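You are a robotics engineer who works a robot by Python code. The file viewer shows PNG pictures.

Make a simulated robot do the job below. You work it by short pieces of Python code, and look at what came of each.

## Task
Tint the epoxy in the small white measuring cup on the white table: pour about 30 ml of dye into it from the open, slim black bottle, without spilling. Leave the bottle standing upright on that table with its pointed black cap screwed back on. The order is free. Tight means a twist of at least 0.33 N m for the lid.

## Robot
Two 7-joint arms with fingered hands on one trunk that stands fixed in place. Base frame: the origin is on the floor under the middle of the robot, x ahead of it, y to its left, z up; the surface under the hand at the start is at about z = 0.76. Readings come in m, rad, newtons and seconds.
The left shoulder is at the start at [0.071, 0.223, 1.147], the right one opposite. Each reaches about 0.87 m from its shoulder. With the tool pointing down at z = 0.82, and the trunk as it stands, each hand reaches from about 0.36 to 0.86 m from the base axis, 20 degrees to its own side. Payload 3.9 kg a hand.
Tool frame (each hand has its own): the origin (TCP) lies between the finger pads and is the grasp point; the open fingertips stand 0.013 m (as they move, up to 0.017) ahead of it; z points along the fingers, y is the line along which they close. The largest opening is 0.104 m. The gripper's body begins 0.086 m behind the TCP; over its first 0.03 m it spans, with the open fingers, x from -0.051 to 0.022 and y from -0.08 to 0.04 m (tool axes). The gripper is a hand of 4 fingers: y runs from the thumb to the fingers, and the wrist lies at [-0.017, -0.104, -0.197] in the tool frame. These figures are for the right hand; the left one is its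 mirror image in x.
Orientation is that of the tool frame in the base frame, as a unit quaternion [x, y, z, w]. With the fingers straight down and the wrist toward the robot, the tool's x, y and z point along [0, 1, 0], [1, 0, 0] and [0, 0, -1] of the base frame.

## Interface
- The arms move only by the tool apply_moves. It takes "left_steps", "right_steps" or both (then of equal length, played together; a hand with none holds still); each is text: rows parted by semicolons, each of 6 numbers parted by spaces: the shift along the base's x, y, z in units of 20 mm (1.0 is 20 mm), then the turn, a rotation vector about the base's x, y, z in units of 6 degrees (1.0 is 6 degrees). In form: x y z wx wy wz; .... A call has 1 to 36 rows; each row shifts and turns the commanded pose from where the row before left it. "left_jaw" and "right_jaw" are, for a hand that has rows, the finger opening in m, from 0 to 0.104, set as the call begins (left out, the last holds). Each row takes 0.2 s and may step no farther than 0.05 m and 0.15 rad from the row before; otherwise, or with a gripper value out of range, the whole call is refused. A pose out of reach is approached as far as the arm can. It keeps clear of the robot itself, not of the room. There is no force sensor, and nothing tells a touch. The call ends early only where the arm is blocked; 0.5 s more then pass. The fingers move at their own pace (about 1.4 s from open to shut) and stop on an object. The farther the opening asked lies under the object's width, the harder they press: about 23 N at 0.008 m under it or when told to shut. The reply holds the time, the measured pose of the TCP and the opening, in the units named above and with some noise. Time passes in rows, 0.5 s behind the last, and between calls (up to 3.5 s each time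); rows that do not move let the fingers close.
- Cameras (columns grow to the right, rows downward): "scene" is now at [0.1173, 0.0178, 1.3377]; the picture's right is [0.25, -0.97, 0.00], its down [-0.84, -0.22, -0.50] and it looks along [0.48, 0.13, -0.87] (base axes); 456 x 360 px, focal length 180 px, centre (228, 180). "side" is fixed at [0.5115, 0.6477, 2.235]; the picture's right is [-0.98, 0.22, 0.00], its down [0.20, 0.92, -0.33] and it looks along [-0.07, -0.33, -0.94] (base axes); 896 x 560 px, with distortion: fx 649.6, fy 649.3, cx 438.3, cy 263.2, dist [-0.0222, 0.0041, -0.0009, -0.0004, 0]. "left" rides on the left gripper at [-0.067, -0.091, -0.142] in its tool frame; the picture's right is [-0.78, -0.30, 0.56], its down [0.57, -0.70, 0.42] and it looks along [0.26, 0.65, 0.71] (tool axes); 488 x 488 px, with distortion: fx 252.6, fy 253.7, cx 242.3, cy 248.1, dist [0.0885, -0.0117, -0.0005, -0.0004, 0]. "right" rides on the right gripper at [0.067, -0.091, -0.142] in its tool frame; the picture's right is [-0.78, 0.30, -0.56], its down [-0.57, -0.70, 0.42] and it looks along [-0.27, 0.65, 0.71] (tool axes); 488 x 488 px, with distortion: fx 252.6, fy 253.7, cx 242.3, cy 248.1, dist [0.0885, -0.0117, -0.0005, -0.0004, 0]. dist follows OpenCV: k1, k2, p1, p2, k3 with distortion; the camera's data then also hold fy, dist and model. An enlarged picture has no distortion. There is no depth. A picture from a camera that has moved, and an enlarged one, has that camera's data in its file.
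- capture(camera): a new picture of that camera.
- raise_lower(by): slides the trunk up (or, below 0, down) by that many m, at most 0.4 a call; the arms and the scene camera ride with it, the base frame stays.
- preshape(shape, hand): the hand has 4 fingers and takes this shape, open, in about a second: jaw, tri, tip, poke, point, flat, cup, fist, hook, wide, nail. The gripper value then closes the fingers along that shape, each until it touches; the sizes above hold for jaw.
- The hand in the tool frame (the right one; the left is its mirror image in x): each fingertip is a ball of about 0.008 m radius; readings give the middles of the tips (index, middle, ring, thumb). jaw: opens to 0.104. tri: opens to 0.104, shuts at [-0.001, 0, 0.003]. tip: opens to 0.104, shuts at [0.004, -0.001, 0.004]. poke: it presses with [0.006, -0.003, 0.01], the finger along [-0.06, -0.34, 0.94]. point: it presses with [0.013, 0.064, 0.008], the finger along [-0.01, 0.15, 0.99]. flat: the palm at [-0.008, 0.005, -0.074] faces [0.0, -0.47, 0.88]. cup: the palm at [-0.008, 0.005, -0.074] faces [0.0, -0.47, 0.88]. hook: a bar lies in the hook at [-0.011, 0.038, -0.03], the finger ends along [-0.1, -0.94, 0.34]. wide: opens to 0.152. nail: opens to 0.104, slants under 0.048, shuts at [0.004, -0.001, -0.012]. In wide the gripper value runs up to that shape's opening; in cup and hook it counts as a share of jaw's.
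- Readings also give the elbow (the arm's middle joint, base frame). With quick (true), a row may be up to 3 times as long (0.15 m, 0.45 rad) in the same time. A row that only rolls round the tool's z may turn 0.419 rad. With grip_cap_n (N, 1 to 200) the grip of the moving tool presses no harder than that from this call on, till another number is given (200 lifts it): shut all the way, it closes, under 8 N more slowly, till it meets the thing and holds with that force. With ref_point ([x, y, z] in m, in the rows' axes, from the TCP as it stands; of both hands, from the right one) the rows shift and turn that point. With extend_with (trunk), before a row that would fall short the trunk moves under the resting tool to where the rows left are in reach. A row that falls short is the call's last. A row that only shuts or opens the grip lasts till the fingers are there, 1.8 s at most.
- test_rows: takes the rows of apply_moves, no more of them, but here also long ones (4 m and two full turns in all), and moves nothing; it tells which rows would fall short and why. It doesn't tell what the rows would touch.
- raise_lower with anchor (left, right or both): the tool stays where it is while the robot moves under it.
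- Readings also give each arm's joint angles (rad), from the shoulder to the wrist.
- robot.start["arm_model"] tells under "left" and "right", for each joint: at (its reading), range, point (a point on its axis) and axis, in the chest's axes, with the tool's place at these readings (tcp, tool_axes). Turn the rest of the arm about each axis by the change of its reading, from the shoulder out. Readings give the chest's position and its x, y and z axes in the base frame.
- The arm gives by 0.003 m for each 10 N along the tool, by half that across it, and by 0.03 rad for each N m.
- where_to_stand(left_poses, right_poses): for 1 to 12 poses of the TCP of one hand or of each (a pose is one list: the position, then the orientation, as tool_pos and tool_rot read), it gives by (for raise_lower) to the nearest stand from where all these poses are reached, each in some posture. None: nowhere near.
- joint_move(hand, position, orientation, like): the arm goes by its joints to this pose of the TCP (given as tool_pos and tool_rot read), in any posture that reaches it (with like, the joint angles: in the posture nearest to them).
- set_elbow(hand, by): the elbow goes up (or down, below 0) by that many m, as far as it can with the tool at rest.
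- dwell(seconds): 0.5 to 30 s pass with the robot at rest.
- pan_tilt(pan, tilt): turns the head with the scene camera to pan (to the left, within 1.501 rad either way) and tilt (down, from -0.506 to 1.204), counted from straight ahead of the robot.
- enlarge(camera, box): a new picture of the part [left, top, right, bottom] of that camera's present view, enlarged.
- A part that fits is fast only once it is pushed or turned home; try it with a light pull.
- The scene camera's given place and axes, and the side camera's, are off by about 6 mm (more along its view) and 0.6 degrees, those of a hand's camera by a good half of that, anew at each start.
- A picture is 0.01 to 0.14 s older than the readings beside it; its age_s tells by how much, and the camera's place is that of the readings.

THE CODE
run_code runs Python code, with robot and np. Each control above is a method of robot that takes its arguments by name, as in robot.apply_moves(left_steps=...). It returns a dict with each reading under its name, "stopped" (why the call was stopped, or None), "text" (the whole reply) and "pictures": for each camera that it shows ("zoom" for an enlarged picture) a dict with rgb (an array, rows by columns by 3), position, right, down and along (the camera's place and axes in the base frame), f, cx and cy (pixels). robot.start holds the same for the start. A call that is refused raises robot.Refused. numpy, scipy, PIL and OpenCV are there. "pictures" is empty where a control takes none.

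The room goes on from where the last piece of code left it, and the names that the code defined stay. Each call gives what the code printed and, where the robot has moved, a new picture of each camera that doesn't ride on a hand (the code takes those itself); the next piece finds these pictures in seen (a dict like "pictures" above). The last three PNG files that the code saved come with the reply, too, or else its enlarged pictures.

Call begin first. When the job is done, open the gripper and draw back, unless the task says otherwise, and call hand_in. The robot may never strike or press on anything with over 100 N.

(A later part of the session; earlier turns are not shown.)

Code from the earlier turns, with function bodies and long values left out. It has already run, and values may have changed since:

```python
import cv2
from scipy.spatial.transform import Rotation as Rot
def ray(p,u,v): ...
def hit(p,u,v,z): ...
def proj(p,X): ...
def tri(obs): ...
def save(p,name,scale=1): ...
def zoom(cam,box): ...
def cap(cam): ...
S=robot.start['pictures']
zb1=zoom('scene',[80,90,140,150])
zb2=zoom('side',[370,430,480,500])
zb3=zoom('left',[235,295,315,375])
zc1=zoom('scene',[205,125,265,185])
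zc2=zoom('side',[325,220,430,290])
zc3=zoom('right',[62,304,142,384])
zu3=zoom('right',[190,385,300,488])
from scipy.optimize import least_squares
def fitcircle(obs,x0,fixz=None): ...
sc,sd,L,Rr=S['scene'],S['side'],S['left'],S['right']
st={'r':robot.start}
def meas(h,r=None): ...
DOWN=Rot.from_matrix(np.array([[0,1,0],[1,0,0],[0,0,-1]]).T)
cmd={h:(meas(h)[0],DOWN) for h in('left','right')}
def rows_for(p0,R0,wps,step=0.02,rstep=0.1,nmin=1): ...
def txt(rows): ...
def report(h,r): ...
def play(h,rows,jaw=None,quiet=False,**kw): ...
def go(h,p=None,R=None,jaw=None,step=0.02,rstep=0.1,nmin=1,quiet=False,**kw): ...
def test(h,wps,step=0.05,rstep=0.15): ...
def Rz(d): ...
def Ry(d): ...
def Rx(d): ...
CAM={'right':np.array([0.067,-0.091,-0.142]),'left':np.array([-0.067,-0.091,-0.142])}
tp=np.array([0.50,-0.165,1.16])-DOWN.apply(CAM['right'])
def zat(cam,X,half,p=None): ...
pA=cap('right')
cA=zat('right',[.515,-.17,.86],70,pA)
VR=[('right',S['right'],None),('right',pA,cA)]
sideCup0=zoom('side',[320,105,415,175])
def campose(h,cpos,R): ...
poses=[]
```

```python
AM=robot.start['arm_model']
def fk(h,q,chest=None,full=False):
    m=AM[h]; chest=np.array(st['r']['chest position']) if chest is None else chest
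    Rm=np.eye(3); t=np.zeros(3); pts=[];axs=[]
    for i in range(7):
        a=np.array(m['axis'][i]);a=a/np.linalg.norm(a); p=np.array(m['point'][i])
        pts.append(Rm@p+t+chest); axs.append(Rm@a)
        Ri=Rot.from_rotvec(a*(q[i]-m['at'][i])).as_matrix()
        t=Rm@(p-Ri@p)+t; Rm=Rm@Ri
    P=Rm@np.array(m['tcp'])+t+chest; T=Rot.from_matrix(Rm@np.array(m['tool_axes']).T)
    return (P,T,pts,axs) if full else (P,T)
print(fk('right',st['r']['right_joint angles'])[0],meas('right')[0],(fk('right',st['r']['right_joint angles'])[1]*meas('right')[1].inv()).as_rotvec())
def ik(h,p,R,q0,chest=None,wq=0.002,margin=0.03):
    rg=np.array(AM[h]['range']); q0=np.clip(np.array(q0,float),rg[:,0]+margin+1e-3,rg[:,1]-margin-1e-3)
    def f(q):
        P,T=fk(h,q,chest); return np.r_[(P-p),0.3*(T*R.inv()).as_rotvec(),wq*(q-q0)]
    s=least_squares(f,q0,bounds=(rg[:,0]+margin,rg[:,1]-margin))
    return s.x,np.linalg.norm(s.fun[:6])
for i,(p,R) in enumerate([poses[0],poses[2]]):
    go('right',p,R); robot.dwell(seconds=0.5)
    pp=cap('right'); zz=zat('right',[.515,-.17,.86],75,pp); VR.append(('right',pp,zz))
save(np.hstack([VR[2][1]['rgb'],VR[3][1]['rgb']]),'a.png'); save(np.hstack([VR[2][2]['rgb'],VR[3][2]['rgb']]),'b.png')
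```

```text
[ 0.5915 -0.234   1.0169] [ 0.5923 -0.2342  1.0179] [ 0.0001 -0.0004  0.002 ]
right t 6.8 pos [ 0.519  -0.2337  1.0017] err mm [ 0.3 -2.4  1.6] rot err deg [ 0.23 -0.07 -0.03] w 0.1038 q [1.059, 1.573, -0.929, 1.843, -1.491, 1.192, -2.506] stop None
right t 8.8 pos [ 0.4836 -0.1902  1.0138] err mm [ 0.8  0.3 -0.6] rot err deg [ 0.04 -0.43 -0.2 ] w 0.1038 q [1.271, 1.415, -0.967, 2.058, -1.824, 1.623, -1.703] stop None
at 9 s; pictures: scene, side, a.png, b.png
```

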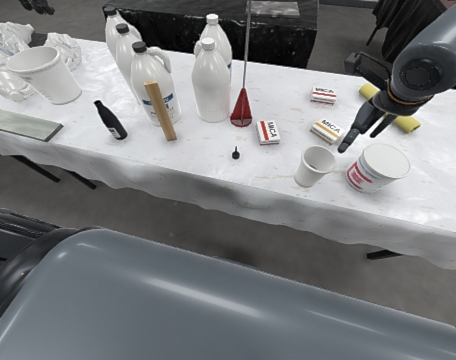

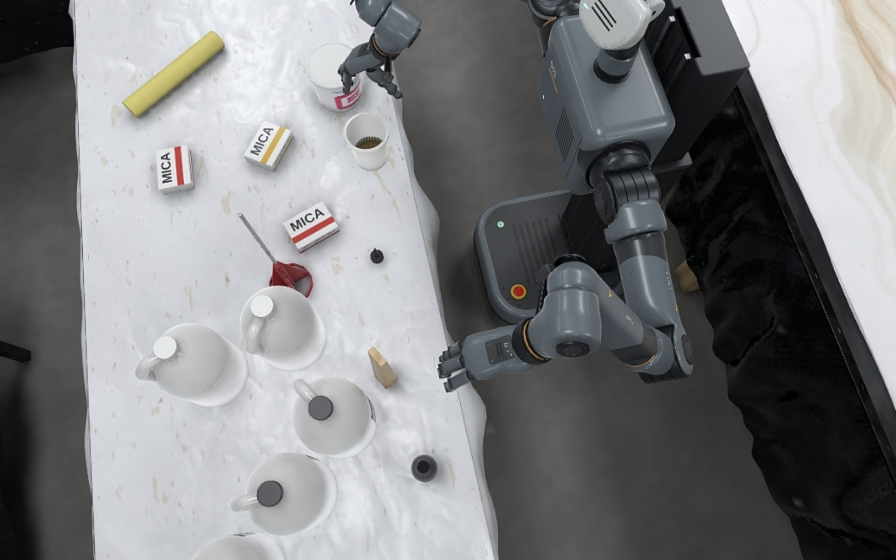

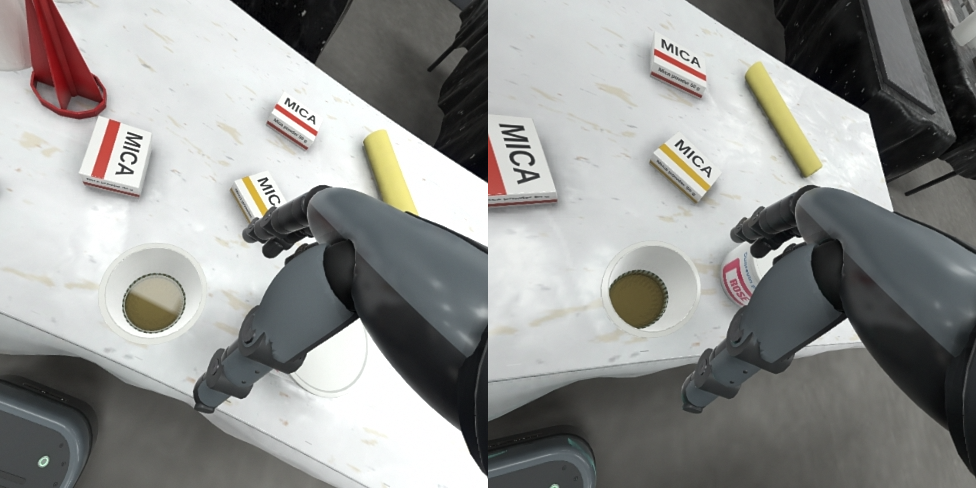

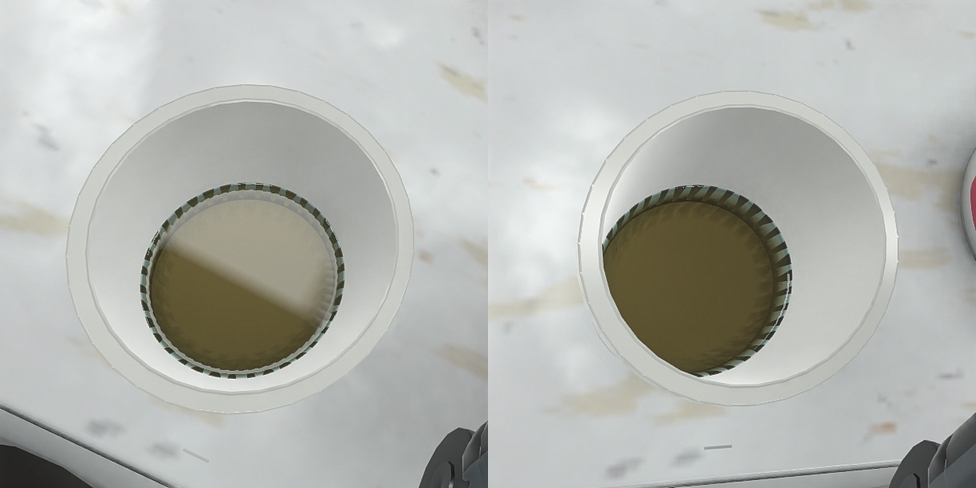

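```python
capP=np.array([0.543,0.098,0.79])
ps=[]
for cpos,R in [((0.50,-0.10,1.19),Rz(-75)*Ry(15)*Rx(5)*DOWN),((0.47,0.12,1.17),Rz(-50)*Ry(15)*Rx(5)*DOWN),((0.45,0.05,1.12),Rz(0)*Ry(10)*Rx(10)*DOWN)]:
    ps.append((campose('right',cpos,R),R)); print(ps[-1][0])
t=test('right',ps)
if 'every row is in reach' in t['text']:
  for i,(p,R) in enumerate(ps):
    go('right',p,R); robot.dwell(seconds=0.5)
    pp=cap('right'); zz=zat('right',[.515,-.17,.86],75,pp) if i==0 else zat('right',capP,41,pp); VR.append(('right',pp,zz))
  save(np.hstack([v[1]['rgb'] for v in VR[4:]]),'a.png'); save(np.hstack([v[2]['rgb'] for v in VR[4:]]),'b.png')
```

```text
[ 0.4604 -0.1622  1.0242]
[0.4603 0.0469 1.0042]
[0.5133 0.0087 0.955 ]
every row is in reach
right fingertips at the last pose, as now bent (base frame): [[0.571, 0.021, 0.944], [0.572, -0.002, 0.939], [0.572, -0.026, 0.939], [0.454, 0.008, 0.965]]
right t 11.6 pos [ 0.4599 -0.1616  1.0231] err mm [-0.5  0.6 -1.1] rot err deg [ 0.01 -0.   -0.08] w 0.1038 q [1.504, 1.286, -1.178, 2.005, -1.639, 1.852, -0.791] stop None
right t 14.8 pos [0.4604 0.0456 1.0076] err mm [ 0.1 -1.3  3.4] rot err deg [-0.4  -0.01 -0.04] w 0.1038 q [1.73, 0.674, -1.328, 1.7, -1.669, 1.742, -0.878] stop None
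right t 17.5 pos [0.5156 0.009  0.9553] err mm [2.3 0.3 0.3] rot err deg [ 0.1  -0.07  0.05] w 0.1038 q [1.525, 0.951, -1.342, 1.819, -1.845, 1.194, -1.806] stop None
at 18 s; pictures: scene, side, a.png, b.png
```

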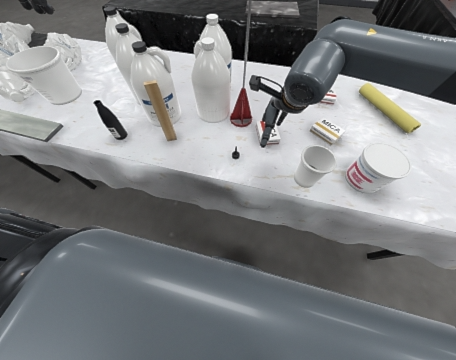

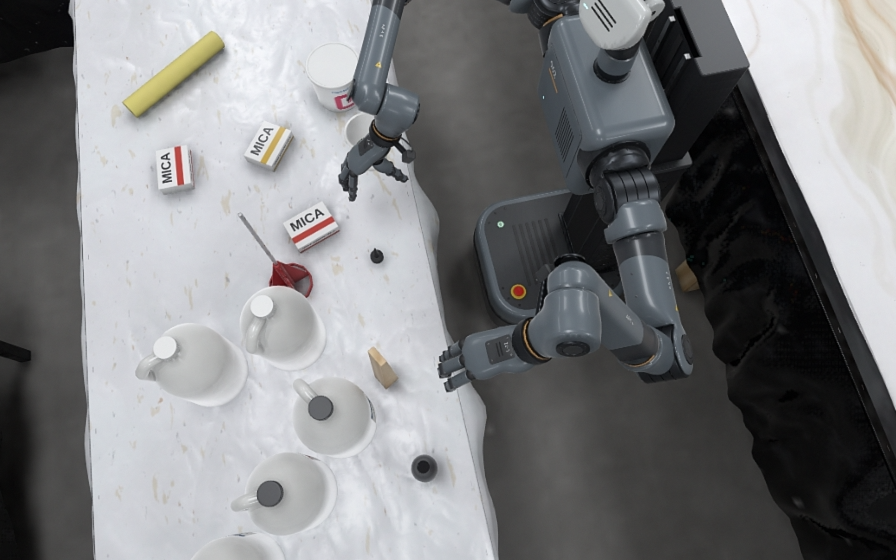

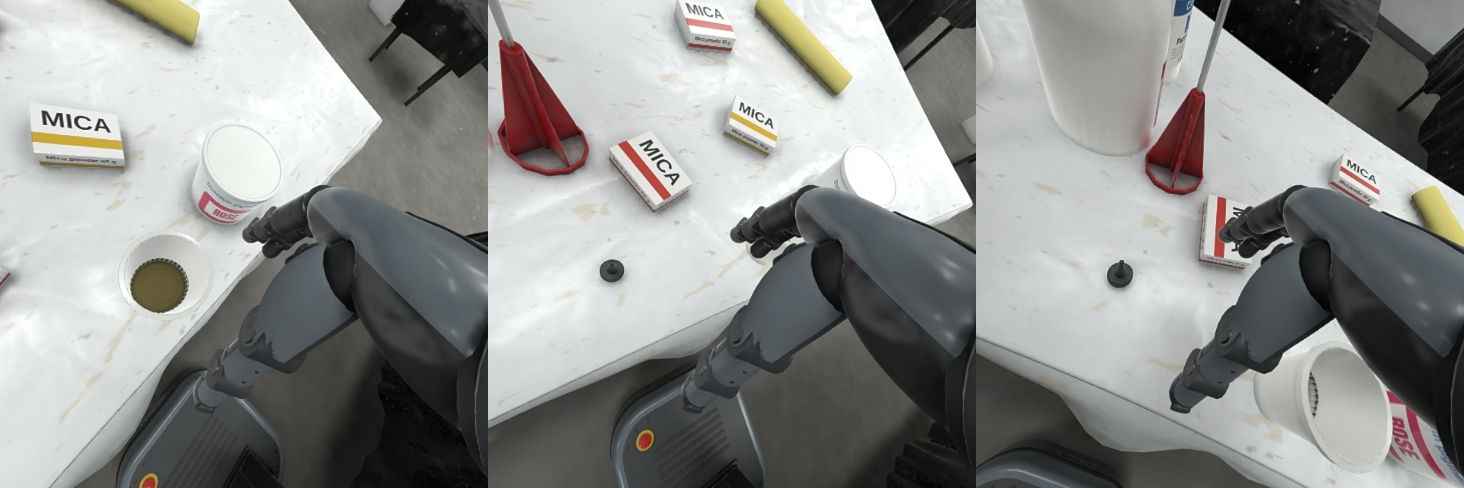

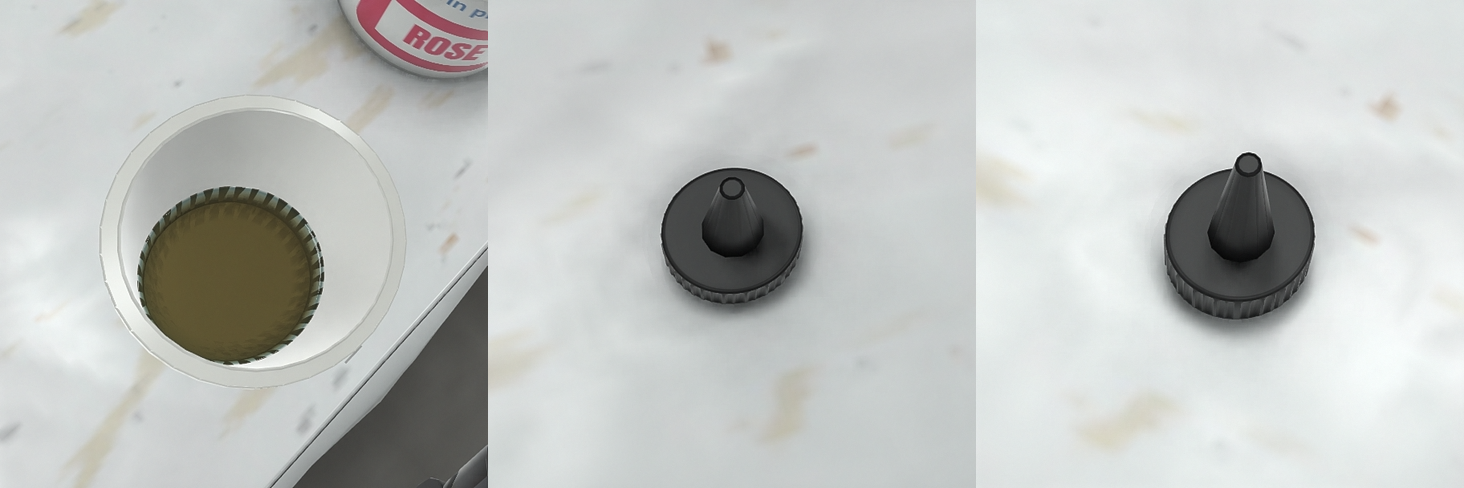

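```python
def SIDE(yaw):  # left hand, index up
    return Rz(yaw)*Rot.from_matrix(np.array([[0,0,-1],[0,1,0],[1,0,0]]).T)
ql=st['r']['left_joint angles']
print(ql, st['r']['chest position'])
rng=np.random.default_rng(0)
def sols(h,p,R,n=12,chest=None):
    rg=np.array(AM[h]['range']);out=[]
    for i in range(n):
        q,e=ik(h,p,R,rng.uniform(rg[:,0],rg[:,1])*0.7,chest,wq=0.0005)
        if e<0.002: out.append(q)
    return out
bot=np.array([0.529,0.597,0.83])
for yaw in (20,0,-20):
    q,e=ik('left',bot,SIDE(yaw),ql); P,T,pts,_=fk('left',q,full=True); print(yaw,np.round(q,2),round(e,4),'elbow',pts[3],'wrist',pts[5])
for yaw in (-30,-45,-60):
  q=ik('left',bot,SIDE(0),ql)[0]
  for tilt in (0,40,70,100):
    R0=SIDE(yaw); ax=R0.apply([0,0.6,0.8]); R=Rot.from_rotvec(ax*np.radians(tilt))*R0
    p=np.array([0.515,-0.16,0.93 if tilt>50 else 1.02])+R.apply([0.1,0,0])
    q,e=ik('left',p,R,q); P,T,pts,_=fk('left',q,full=True); print(yaw,tilt,p,np.round(q,2),round(e,4),'elbow',pts[3],'wrist',pts[5],'cam',p+R.apply(CAM['left']))
```

```text
[0.028, 1.4, 0.894, 2.039, 1.56, -1.873, 0.354] [0.0003, 0.0011, 1.1464]
20 [ 0.54 -0.36  1.34  1.73  1.13 -0.13 -0.13] 0.0001 elbow [0.2117 0.136  0.9049] wrist [0.3801 0.4316 0.8131]
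0 [ 0.31 -0.21  1.16  1.71  1.05 -0.44  0.19] 0.0 elbow [0.169  0.1866 0.8744] wrist [0.3325 0.4926 0.8131]
-20 [-0.32  0.8   0.07  1.52  1.24  0.31  1.19] 0.0002 elbow [0.013  0.4325 0.9516] wrist [0.3086 0.566  0.8133]
-30 0 [ 0.515 -0.16   0.92 ] [-0.19 -0.37 -0.89  1.72  1.44  0.87 -0.39] 0.0001 elbow [0.0437 0.0973 0.8861] wrist [ 0.2926 -0.1522  0.9031] cam [ 0.3465 -0.1678  0.987 ]
-30 40 [ 0.5073 -0.0962  0.9434] [-0.27 -0.23 -0.86  2.07  1.68  0.81 -1.36] 0.0 elbow [0.0195 0.1338 0.8745] wrist [ 0.2846 -0.0858  0.9525] cam [ 0.3443 -0.1496  1.0027]
-30 70 [ 0.5038 -0.0667  0.8958] [-0.27 -0.14 -0.84  2.07  1.67  0.81 -1.79] 0.0 elbow [0.0156 0.159  0.8681] wrist [ 0.2822 -0.0658  0.9223] cam [ 0.3438 -0.1451  0.9304]
-30 100 [ 0.5032 -0.0622  0.9474] [-0.2  -0.19 -0.86  2.15  1.79  0.89 -2.51] 0.0 elbow [0.0366 0.1457 0.8684] wrist [ 0.2836 -0.0781  0.984 ] cam [ 0.3444 -0.15    0.9479]
-45 0 [ 0.515 -0.16   0.92 ] [-0.36 -0.37 -0.74  1.88  1.75  0.38 -0.72] 0.0001 elbow [0.0071 0.0981 0.8915] wrist [ 0.3022 -0.095   0.9031] cam [ 0.3502 -0.1239  0.987 ]
-45 40 [ 0.5241 -0.0964  0.9434] [-0.1  -0.01 -0.69  2.14  2.23  0.68 -1.56] 0.0001 elbow [0.0644 0.2026 0.8567] wrist [ 0.3116 -0.0287  0.9525] cam [ 0.3528 -0.1058  1.0027]
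-45 70 [ 0.5283 -0.067   0.8958] [-0.03  0.16 -0.72  2.12  2.2   0.74 -1.88] 0.0 elbow [0.0848 0.2499 0.8574] wrist [ 0.3145 -0.0087  0.9223] cam [ 0.3535 -0.1013  0.9304]
-45 100 [ 0.5289 -0.0625  0.9474] [ 0.17  0.22 -0.76  2.21  2.35  0.98 -2.46] 0.0 elbow [0.144  0.2644 0.8677] wrist [ 0.3127 -0.021   0.984 ] cam [ 0.3528 -0.1062  0.9479]
-60 0 [ 0.515 -0.16   0.92 ] [-0.1  -0.1  -0.75  1.61 -1.55 -0.31  2.97] 0.0027 elbow [0.0644 0.174  0.8602] wrist [ 0.3264 -0.0414  0.9062] cam [ 0.3652 -0.0825  0.987 ]
-60 40 [ 0.5403 -0.1009  0.9434] [ 0.17  0.26 -0.86  1.83 -1.03 -0.57  2.15] 0.0001 elbow [0.1402 0.2757 0.8686] wrist [0.3526 0.0196 0.9526] cam [ 0.3724 -0.0657  1.0027]
-60 70 [ 0.5519 -0.0736  0.8958] [ 0.24  0.41 -0.91  1.78 -1.13 -0.58  1.91] 0.0 elbow [0.1612 0.3146 0.8847] wrist [0.3605 0.0381 0.9224] cam [ 0.3742 -0.0615  0.9304]
-60 100 [ 0.5537 -0.0694  0.9474] [ 0.45  0.52 -1.05  1.93 -0.85 -0.82  1.29] 0.0 elbow [0.2183 0.335  0.919 ] wrist [0.3556 0.0267 0.9841] cam [ 0.3722 -0.066   0.9479]
at 18 s; pictures: none, as the robot has not moved
```

```python
print('jug3',hit(sd,269,494,1.049))
VL=[('left',S['left'],None)]
mouth=np.array([0.529,0.597,0.928])
ps=[]
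for cpos,R in [((0.529,0.597,1.27),Rz(30)*Ry(12)*Rx(-10)*DOWN),((0.47,0.55,1.25),Rz(70)*Ry(10)*Rx(-5)*DOWN),((0.42,0.58,1.2),Rz(10)*Ry(5)*Rx(-10)*DOWN)]:
    ps.append((campose('left',cpos,R),R)); print(ps[-1][0])
t=test('left',ps)
```

```text
jug3 [0.7979 0.5884 1.049 ]
[0.5581 0.6615 1.1029]
[0.4408 0.6288 1.0891]
[0.4891 0.6341 1.0412]
every row is in reach
left fingertips at the last pose, as now bent (base frame): [[0.549, 0.632, 1.035], [0.545, 0.654, 1.03], [0.541, 0.678, 1.03], [0.43, 0.623, 1.046]]
at 18 s; pictures: scene, side
```

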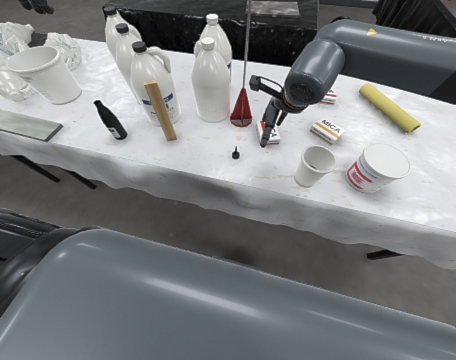

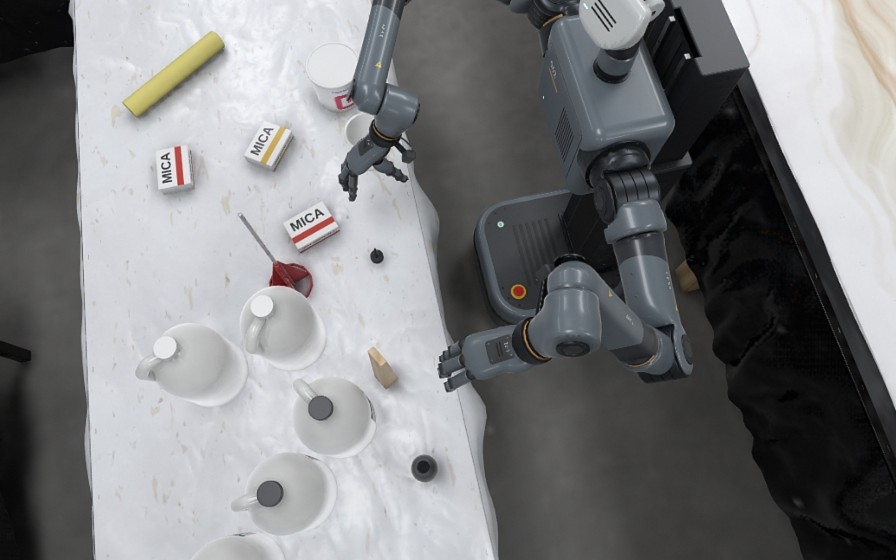

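```python
for i,(p,R) in enumerate(ps):
    go('left',p,R); robot.dwell(seconds=0.5)
    pp=cap('left'); zz=zat('left',mouth-[0,0,.03],41 if i<2 else 65,pp); VL.append(('left',pp,zz))
save(np.hstack([v[1]['rgb'] for v in VL[1:]]),'a.png'); 
im=np.hstack([v[2]['rgb'] for v in VL[1:]]); save(im,'b.png')
a=VL[1][2]['rgb'].astype(np.float32); a=cv2.GaussianBlur(a,(0,0),1.5); save(np.clip(a*7,0,255),'c.png',2)
```

```text
left t 21.3 pos [0.5575 0.6616 1.1014] err mm [-0.6  0.1 -1.5] rot err deg [ 0.09 -0.21 -0.16] w 0.1037 q [0.955, 1.424, -0.368, 0.923, 1.321, -1.539, 0.26] stop None
left t 23.7 pos [0.4391 0.6274 1.0878] err mm [-1.7 -1.4 -1.3] rot err deg [-0.01 -0.28 -0.07] w 0.1037 q [0.272, 2.386, -0.586, 1.765, 1.915, -1.0, 1.239] stop None
left t 26.9 pos [0.4883 0.633  1.0412] err mm [-0.8 -1.1  0. ] rot err deg [-0.18  0.1  -0.08] w 0.1037 q [0.593, 1.995, -0.747, 1.403, 2.227, -0.986, -0.119] stop None
at 27 s; pictures: scene, side, a.png, b.png, c.png
```

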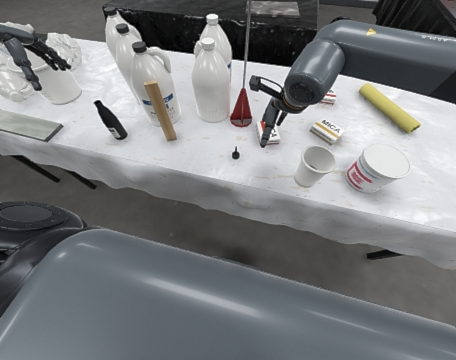

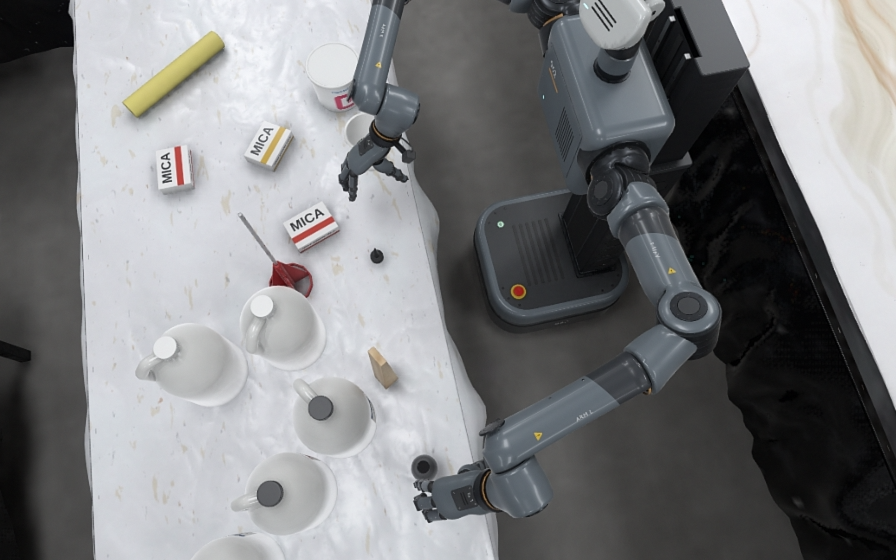

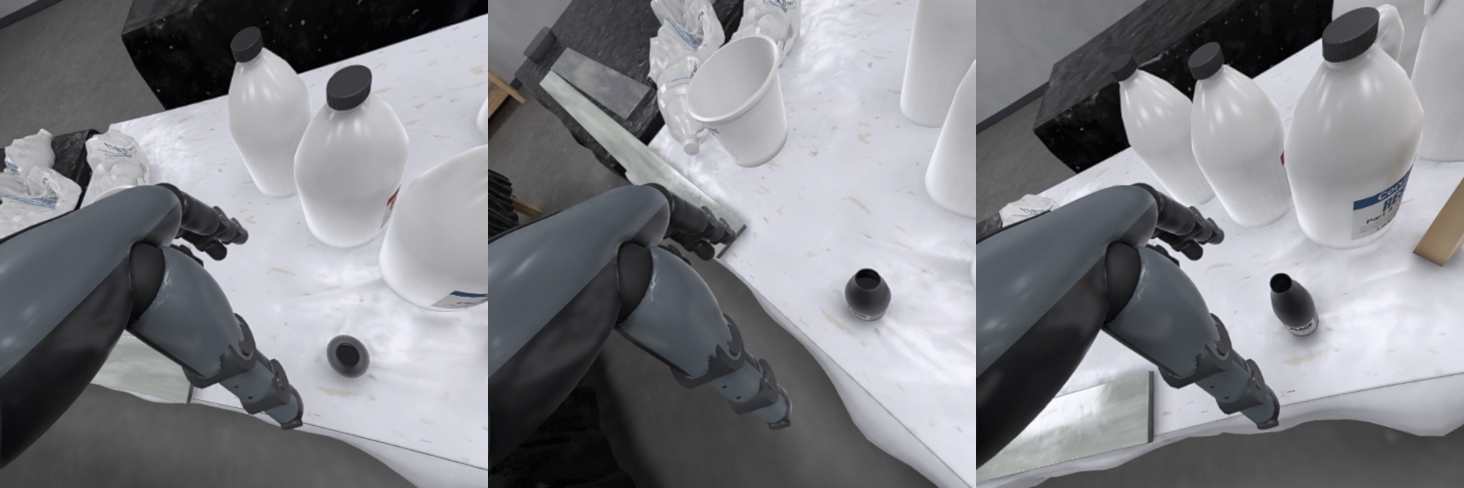

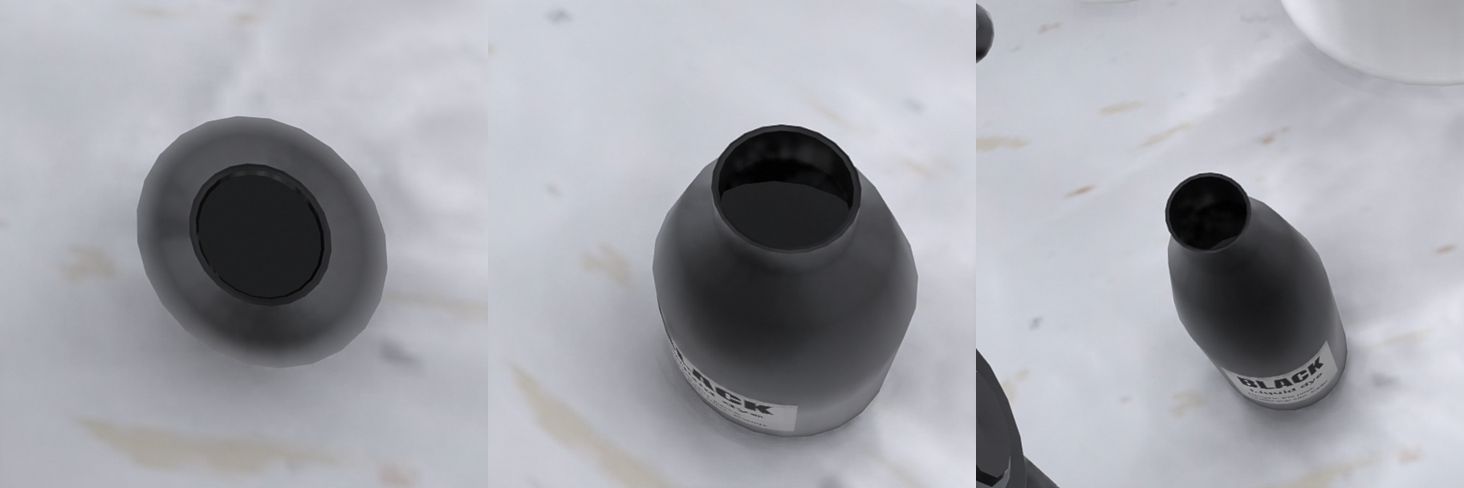

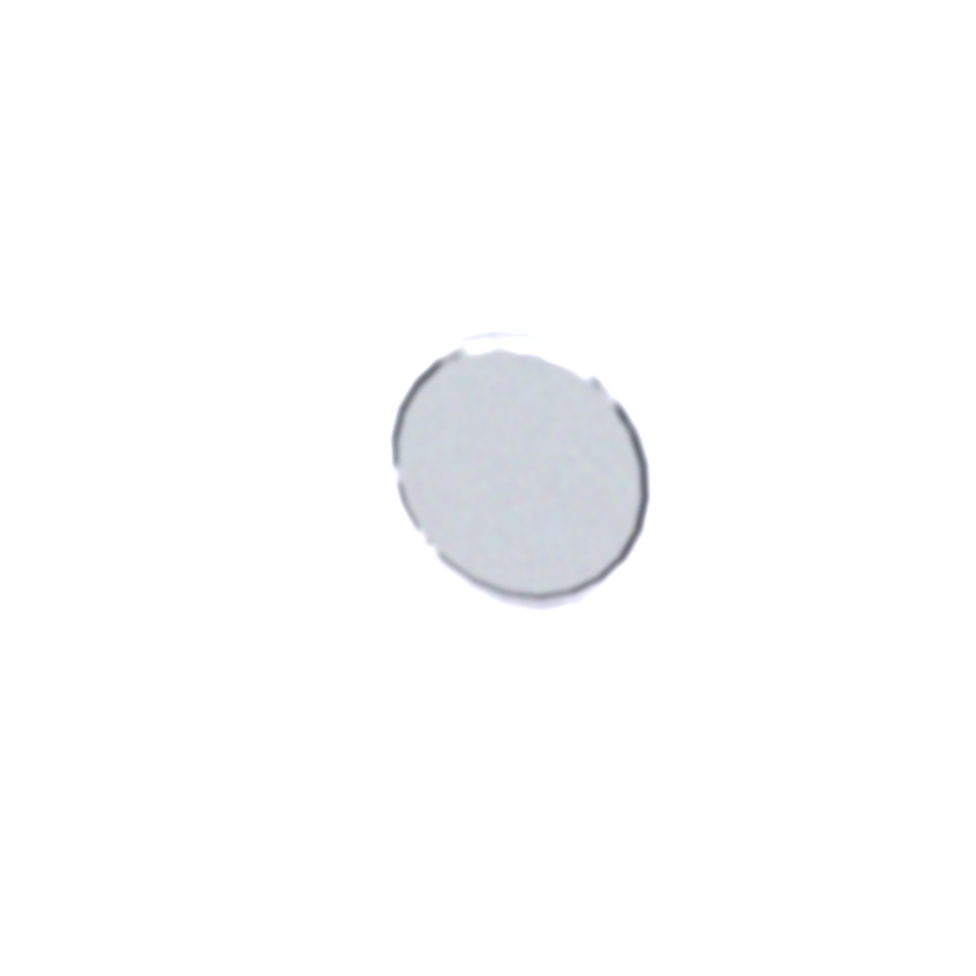

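```python
X0,X1,Y0,Y1=0.42,1.1,-0.6,1.0
gx,gy=np.meshgrid(np.arange(X0,X1,0.001),np.arange(Y0,Y1,0.001))
def fproj(p,X):
    X=X-np.array(p['position']); z=X@np.array(p['along']); x=X@np.array(p['right'])/z; y=X@np.array(p['down'])/z
    r2=x*x+y*y
    if 'dist' in p:
        k1,k2,p1,p2,k3=p['dist']; g=1+k1*r2+k2*r2*r2
        x,y=x*g+2*p1*x*y+p2*(r2+2*x*x), y*g+p1*(r2+2*y*y)+2*p2*x*y
    u=x*p['f']+p['cx']; v=y*p.get('fy',p['f'])+p['cy']
    bad=(z<0.02)|(r2>2.2)
    return np.where(bad,-1e3,u),np.where(bad,-1e3,v)
def ortho(p,z=0.762):
    u,v=fproj(p,np.stack([gx,gy,np.full_like(gx,z)],-1))
    im=cv2.remap(np.asarray(p['rgb']).astype(np.float32),(u-0.5).astype(np.float32),(v-0.5).astype(np.float32),cv2.INTER_CUBIC,borderValue=0)
    return im
def feat(im):
    g=np.log(im[...,2].clip(5))*1.5-0.5*np.log(im[...,0].clip(5))
    return cv2.GaussianBlur(g,(0,0),1.3)-cv2.GaussianBlur(g,(0,0),5)
sdz=[zoom('side',b) for b in ([200,20,500,208],[200,180,500,368],[220,360,520,548])]
scz=[zoom('scene',b) for b in ([60,80,212,200],[170,80,322,200],[280,90,432,210])]
PICS=[('side',p) for p in sdz]+[('side',S['side'])]+[('scene',p) for p in scz]+[(c,p) for c,p,z in VR+VL]+[(c,z) for c,p,z in VR+VL if z is not None]
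OR=[ortho(p) for c,p in PICS]; FE=[feat(o) for o in OR]
save(np.hstack([OR[i].clip(0,255) for i in (1,3,5,9,12,15)]),'a.png',0.45)
```

```text
at 27 s; pictures: a.png
```

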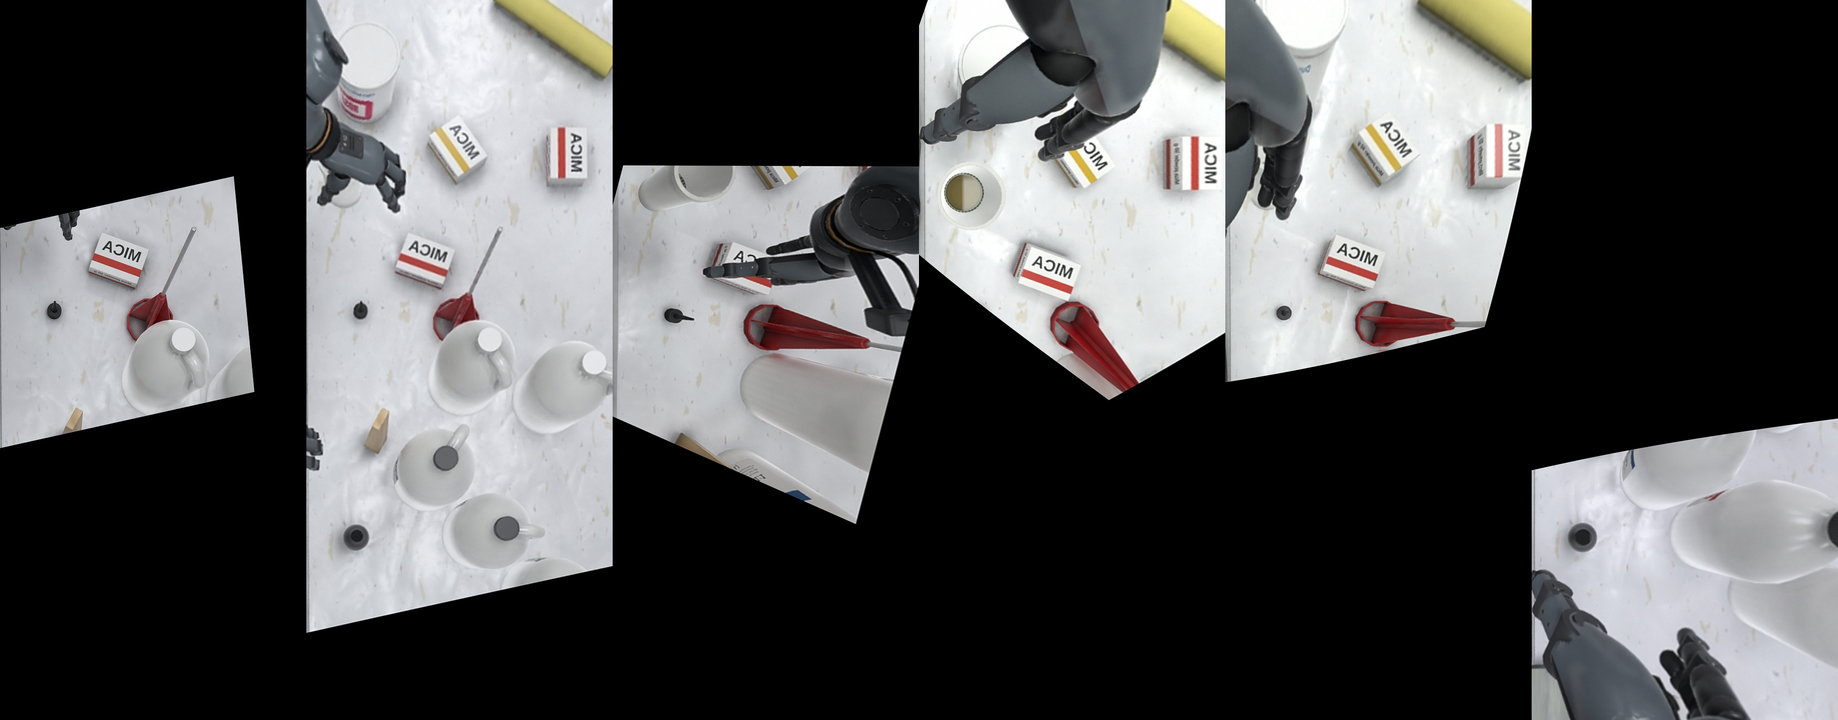

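```python
from scipy.ndimage import minimum_filter
def validmask(o):
    g=o.min(2); return minimum_filter(g,size=37)>115
def tracks(PICS,OR,FE,refs):
    VM=[validmask(o) for o in OR]; T=[]; used=[]
    for ri in refs:
        f=FE[ri]; mn=minimum_filter(f,size=21)
        ys,xs=np.where((f==mn)&(f<-0.025)&VM[ri])
        for y,x in zip(ys,xs):
            if x<18 or y<35 or x>f.shape[1]-35 or y>f.shape[0]-35: continue
            if any(abs(x-a)+abs(y-b)<22 for a,b in used): continue
            tp_=f[y-16:y+17,x-16:x+17]; obs=[]
            for j in range(len(PICS)):
                if not VM[j][y,x]: continue
                xa=max(0,x-32)
                w=FE[j][y-32:y+33,xa:x+33]
                m=cv2.matchTemplate(w,tp_,cv2.TM_CCOEFF_NORMED)
                _,mx,_,(a,b)=cv2.minMaxLoc(m)
                if mx<0.8 or a in(0,m.shape[1]-1) or b in(0,m.shape[0]-1): continue
                da=0.5*(m[b,a-1]-m[b,a+1])/(m[b,a-1]-2*mx+m[b,a+1]); db=0.5*(m[b-1,a]-m[b+1,a])/(m[b-1,a]-2*mx+m[b+1,a])
                obs.append((j,X0+(xa+16+a+da)*0.001,Y0+(y-16+b+db)*0.001))
            if len(obs)>=3: T.append(obs); used.append((x,y))
    return T
T=tracks(PICS,OR,FE,[0,1,2,3]); print(len(T),sum(map(len,T)),np.bincount([o[0] for t in T for o in t]))
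cams=['side','scene','right','left']
def axes(p):
    A=np.array([p['right'],p['down'],p['along']],float).T
    U,_,Vt=np.linalg.svd(A); return U@Vt
def BA(PICS,T):
    oi=np.array([o[0] for t in T for o in t]); ti=np.array([k for k,t in enumerate(T) for o in t])
    W=np.array([[o[1],o[2],0.762] for t in T for o in t])
    C=np.array([p['position'] for c,p in PICS]); A=np.array([axes(p) for c,p in PICS]); ci=np.array([cams.index(c) for c,p in PICS])
    dc=np.einsum('nji,nj->ni',A[oi],W-C[oi]); n=len(PICS); cnt=np.bincount(ti)
    hand=(ci>=2)*1.0
    def res(x,ret=False):
        off=x[:24].reshape(4,6); z=x[24]; pn=x[25:].reshape(n,6)*hand[:,None]
        o=off[ci]+pn
        C2=C+np.einsum('nij,nj->ni',A,o[:,:3]); A2=A@Rot.from_rotvec(o[:,3:]).as_matrix()
        d=np.einsum('nij,nj->ni',A2[oi],dc); P=C2[oi]+d*((z-C2[oi,2])/d[:,2])[:,None]
        M=np.stack([np.bincount(ti,P[:,k]*wt)/np.bincount(ti,wt) for k in(0,1)],1)
        e=(P[:,:2]-M[ti])
        if ret: return e
        pr=np.r_[(off[:2]/[.006,.006,.009,.0105,.0105,.0105]).ravel(),(off[2:]/[.003,.003,.004,.006,.006,.006]).ravel(),(x[25:].reshape(n,6)/[.0005,.0005,.0005,.0015,.0015,.0015]).ravel()]
        return np.r_[(e*np.sqrt(wt)[:,None]).ravel()/0.0006,pr]
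    wt=np.ones(len(oi)); x=np.zeros(25+6*n); x[24]=0.762
    for it in range(5):
        s=least_squares(res,x,x_scale=0.003); x=s.x; e=np.linalg.norm(res(x,True),axis=1); wt=1/(1+(e/0.001)**2)**2+1e-6
    cov=np.linalg.inv(s.jac.T@s.jac)
    print('median err mm',np.median(e)*1000,'table z',x[24],'+-',np.sqrt(cov[24,24]))
    for k,c in enumerate(cams): print(c,x[6*k:6*k+3]*1000,np.degrees(x[6*k+3:6*k+6]),'sd',np.sqrt(np.diag(cov))[6*k:6*k+3]*1000)
    return {c:x[6*k:6*k+6] for k,c in enumerate(cams)},x[24]
OFF,TZ=BA(PICS,T)
def cal(c,p):
    q=dict(p);A=axes(p);o=OFF[c]; q['position']=np.array(p['position'])+A@o[:3]; A=A@Rot.from_rotvec(o[3:]).as_matrix()
    q['right'],q['down'],q['along']=A.T; return q
```

```text
137 720 [ 36  48  32 134  19  42  29  42  40  46  48  25  64  30  24  30  17   9
   0   0   0   1   0   0   0   0   4]
median err mm 0.19619676380156856 table z 0.7590398555383974 +- 0.001484469611453922
side [-0.4527 -0.5839  7.0336] [-0.3029 -0.2728 -0.0212] sd [2.1351 1.7951 2.3784]
scene [-2.8437  0.8816  0.1711] [-0.0794  0.1903  0.579 ] sd [0.8404 0.9766 1.5843]
right [-2.3461  0.6948 -1.759 ] [-0.0553 -0.0067  0.0623] sd [0.8787 0.632  1.3057]
left [-0.9875 -1.5189  7.1798] [ 0.3039 -0.1407  0.231 ] sd [1.253  1.0299 1.4716]
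at 27 s; pictures: none, as the robot has not moved
```

```python
def liqmask(p,th=135):
    g=np.asarray(p['rgb']).astype(np.float32); m=(g[...,2]<th).astype(np.uint8)
    m=cv2.morphologyEx(m,cv2.MORPH_CLOSE,np.ones((9,9),np.uint8))
    return m
def edgefit(p,circ,win,sign,n=120,angs=None):
    # radial edge search about projected circle; returns pixel points
    g=cv2.GaussianBlur(np.asarray(p['rgb']).astype(np.float32).mean(2),(0,0),0.8); out=[]
    for a in (np.linspace(0,2*np.pi,n,endpoint=False) if angs is None else angs):
        rr=circ[3]+np.linspace(-win,win,81)
        X=np.stack([circ[0]+rr*np.cos(a),circ[1]+rr*np.sin(a),np.full_like(rr,circ[2])],1)
        u,v=fproj(p,X)
        if u.min()<2 or v.min()<2 or u.max()>g.shape[1]-2 or v.max()>g.shape[0]-2: continue
        pr=cv2.remap(g,(u-.5).astype(np.float32)[None],(v-.5).astype(np.float32)[None],cv2.INTER_LINEAR)[0]
        out.append((a,u,v,pr))
    return out
CV=[cal('right',VR[i][2]) for i in(1,2,3,4)]+[cal('side',sideCup0),cal('right',zu3)]
def liqpts(p,seed):
    m=liqmask(p); n,lab,stt,cen=cv2.connectedComponentsWithStats(m)
    u,v=proj(p,seed)[0]
    k=1+np.argmin([np.hypot(*(cen[i]-[u,v]))+(1e4 if stt[i,4]<1500 else 0) for i in range(1,n)])
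    c=cv2.findContours((lab==k).astype(np.uint8),cv2.RETR_EXTERNAL,cv2.CHAIN_APPROX_NONE)[0][0][:,0]
    h=cv2.convexHull(c)[:,0]+0.5; return h
LP=[liqpts(p,[.515,-.17,.79]) for p in CV]
def rfit(obs,x0,fs=0.0004):
    O=np.array([ray(p,u,v)[0] for p,pts in obs for u,v in pts]); D=np.array([ray(p,u,v)[1] for p,pts in obs for u,v in pts])
    def res(x):
        P=O+D*((x[2]-O[:,2])/D[:,2])[:,None]; return np.linalg.norm(P[:,:2]-x[:2],axis=1)-x[3]
    s=least_squares(res,x0,loss='cauchy',f_scale=fs); return s.x,np.median(np.abs(s.fun))
liq0,e=rfit(list(zip(CV,LP)),[.515,-.17,.79,.036],0.002); liq0,e=rfit(list(zip(CV,LP)),liq0); print('liquid',liq0,e)
def circ(c,n=200):
    a=np.linspace(0,2*np.pi,n); return np.stack([c[0]+c[3]*np.cos(a),c[1]+c[3]*np.sin(a),np.full(n,c[2])],1)
def draw(p,cs,scale=1,dots=True):
    im=np.asarray(p['rgb']).astype(np.uint8).copy()
    if scale!=1: im=cv2.resize(im,None,fx=scale,fy=scale,interpolation=cv2.INTER_CUBIC)
    cols=[(255,0,0),(0,200,0),(0,80,255),(255,0,255),(255,160,0)]
    for i,c in enumerate(cs):
        X=circ(c,72) if np.ndim(c)==1 else np.array(c)
        u,v=fproj(p,X)
        for a,b in zip(u,v): cv2.circle(im,(int(a*scale),int(b*scale)),1,cols[i%5],-1)
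    return im
# inner rim, hand-picked
rimI=[(CV[0],np.array([(520,47),(700,78),(830,175),(890,380),(850,620),(690,850),(300,92),(100,190)])/2),
      (CV[1],[(243,99),(396,250),(243,395),(86,252)]),(CV[2],[(742-488,104),(884-488,250),(600-488,246),(742-488,390)]),
      (CV[3],[(255,108),(391,236),(118,240),(255,371)]),(CV[4],[(440,70),(603,210),(274,215),(440,357)])]
rimc,e=rfit(rimI,[.515,-.17,.887,.047],0.001); print('rim inner',rimc,e)
save(np.hstack([draw(p,[liq0,rimc]) for p in CV[:3]]),'a.png'); save(draw(CV[4],[liq0,rimc]),'b.png')
```

```text
liquid [ 0.5129 -0.1709  0.7926  0.0409] 0.0003867934015978243
rim inner [ 0.5129 -0.1713  0.8842  0.0482] 0.00042868272418511433
at 27 s; pictures: a.png, b.png
```

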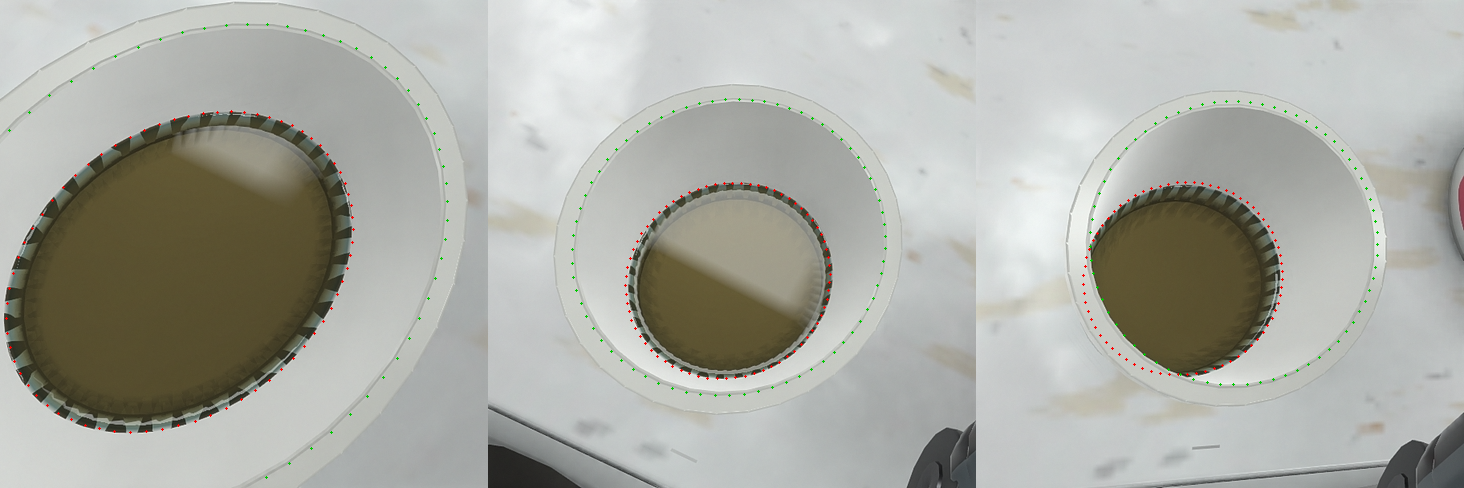

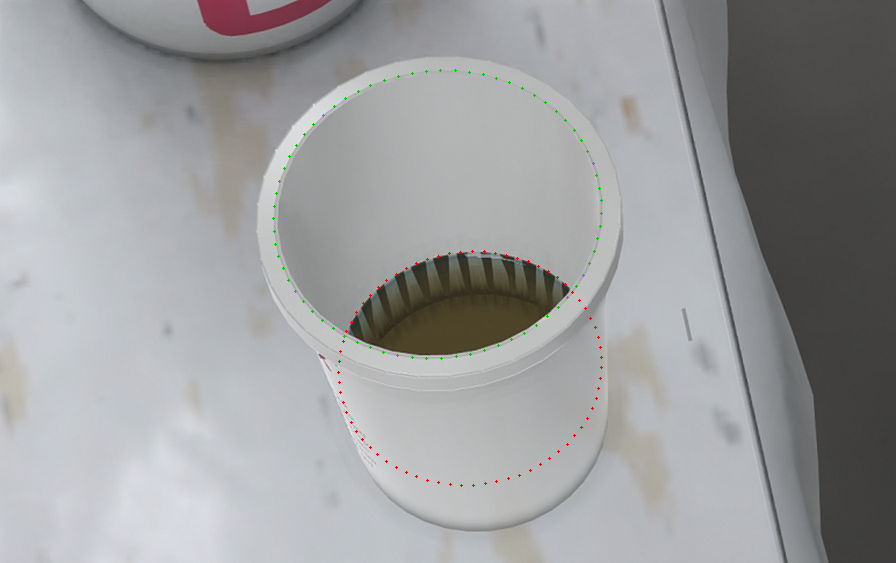

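```python
b1,b2,b3=cal('scene',zb1),cal('side',zb2),cal('left',zb3); l1,l2,l3=[cal('left',VL[i][2]) for i in(1,2,3)]
M,e=tri([(b1,301/2,146/2),(b2,434,297),(b3,209/2,337/2),(l1,260.5,234.5),(l2,786-488,189),(l3,1208-976,212)]); print('mouth',M,np.array(e)*1000)
c1,c2,c3,c4,c5=cal('scene',zc1),cal('side',zc2),cal('right',zc3),cal('right',VR[5][2]),cal('right',VR[6][2])
tip,e=tri([(c1,470/2,260/2),(c2,427,233),(c3,557/2,427/2),(c4,732-488,188),(c5,1248-976,164)]);print('tip',tip,np.array(e)*1000)
top,e=tri([(c1,465/2,350/2),(c2,441,286),(c3,494/2,485/2),(c4,732-488,230.5),(c5,1241-976,234)]);print('top',top,np.array(e)*1000)
# silhouette fit of the bottle
def silpts(p,seed,th=125):
    g=np.asarray(p['rgb']).astype(np.float32).mean(2); m=(g<th).astype(np.uint8)
    n,lab=cv2.connectedComponents(m); u,v=proj(p,seed)[0]; k=lab[int(v),int(u)]
    return cv2.findContours((lab==k).astype(np.uint8),cv2.RETR_EXTERNAL,cv2.CHAIN_APPROX_NONE)[0][0][:,0]+0.5
def axisdist(p,pts,c):
    out=[]
    for u,v in pts:
        o,d=ray(p,u,v); t=((c[:2]-o[:2])@d[:2])/(d[:2]@d[:2]); P=o+t*d; out.append((np.linalg.norm(P[:2]-c[:2]),P[2]))
    return np.array(out)
zsb=cal('scene',zb1); sp=silpts(zsb,M-[0,0,.05],110)
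zs_=np.linspace(0.76,M[2],170)
O=np.array(zsb['position']); D=np.array([ray(zsb,u,v)[1] for u,v in sp])
prof=[np.min(np.linalg.norm((O+D*((z-O[2])/D[:,2])[:,None])[:,:2]-M[:2],axis=1)) for z in zs_]
for z,r in list(zip(zs_,prof))[::6]: print('%.3f %.4f'%(z-0.76,r),end=' | ')
save(np.hstack([np.clip(np.asarray(l['rgb']).astype(float)*4,0,255) for l in (l2,l3)]),'a.png',1.5)
```

```text
mouth [0.537  0.5998 0.9259] [0.1679 0.1645 0.2451 0.1575 0.8468 0.7416]
tip [0.5485 0.0992 0.8199] [0.4528 0.2428 1.0528 0.4626 1.1553]
top [0.5486 0.0992 0.775 ] [0.3492 0.2589 1.157  0.2843 1.1357]
0.000 0.0056 | 0.006 0.0054 | 0.012 0.0056 | 0.018 0.0055 | 0.024 0.0056 | 0.029 0.0056 | 0.035 0.0054 | 0.041 0.0057 | 0.047 0.0056 | 0.053 0.0071 | 0.059 0.0136 | 0.065 0.0211 | 0.071 0.0258 | 0.077 0.0259 | 0.082 0.0258 | 0.088 0.0259 | 0.094 0.0249 | 0.100 0.0238 | 0.106 0.0229 | 0.112 0.0221 | 0.118 0.0210 | 0.124 0.0199 | 0.130 0.0185 | 0.135 0.0160 | 0.141 0.0136 | 0.147 0.0117 | 0.153 0.0117 | 0.159 0.0116 | 0.165 0.0117 |
at 27 s; pictures: a.png
```

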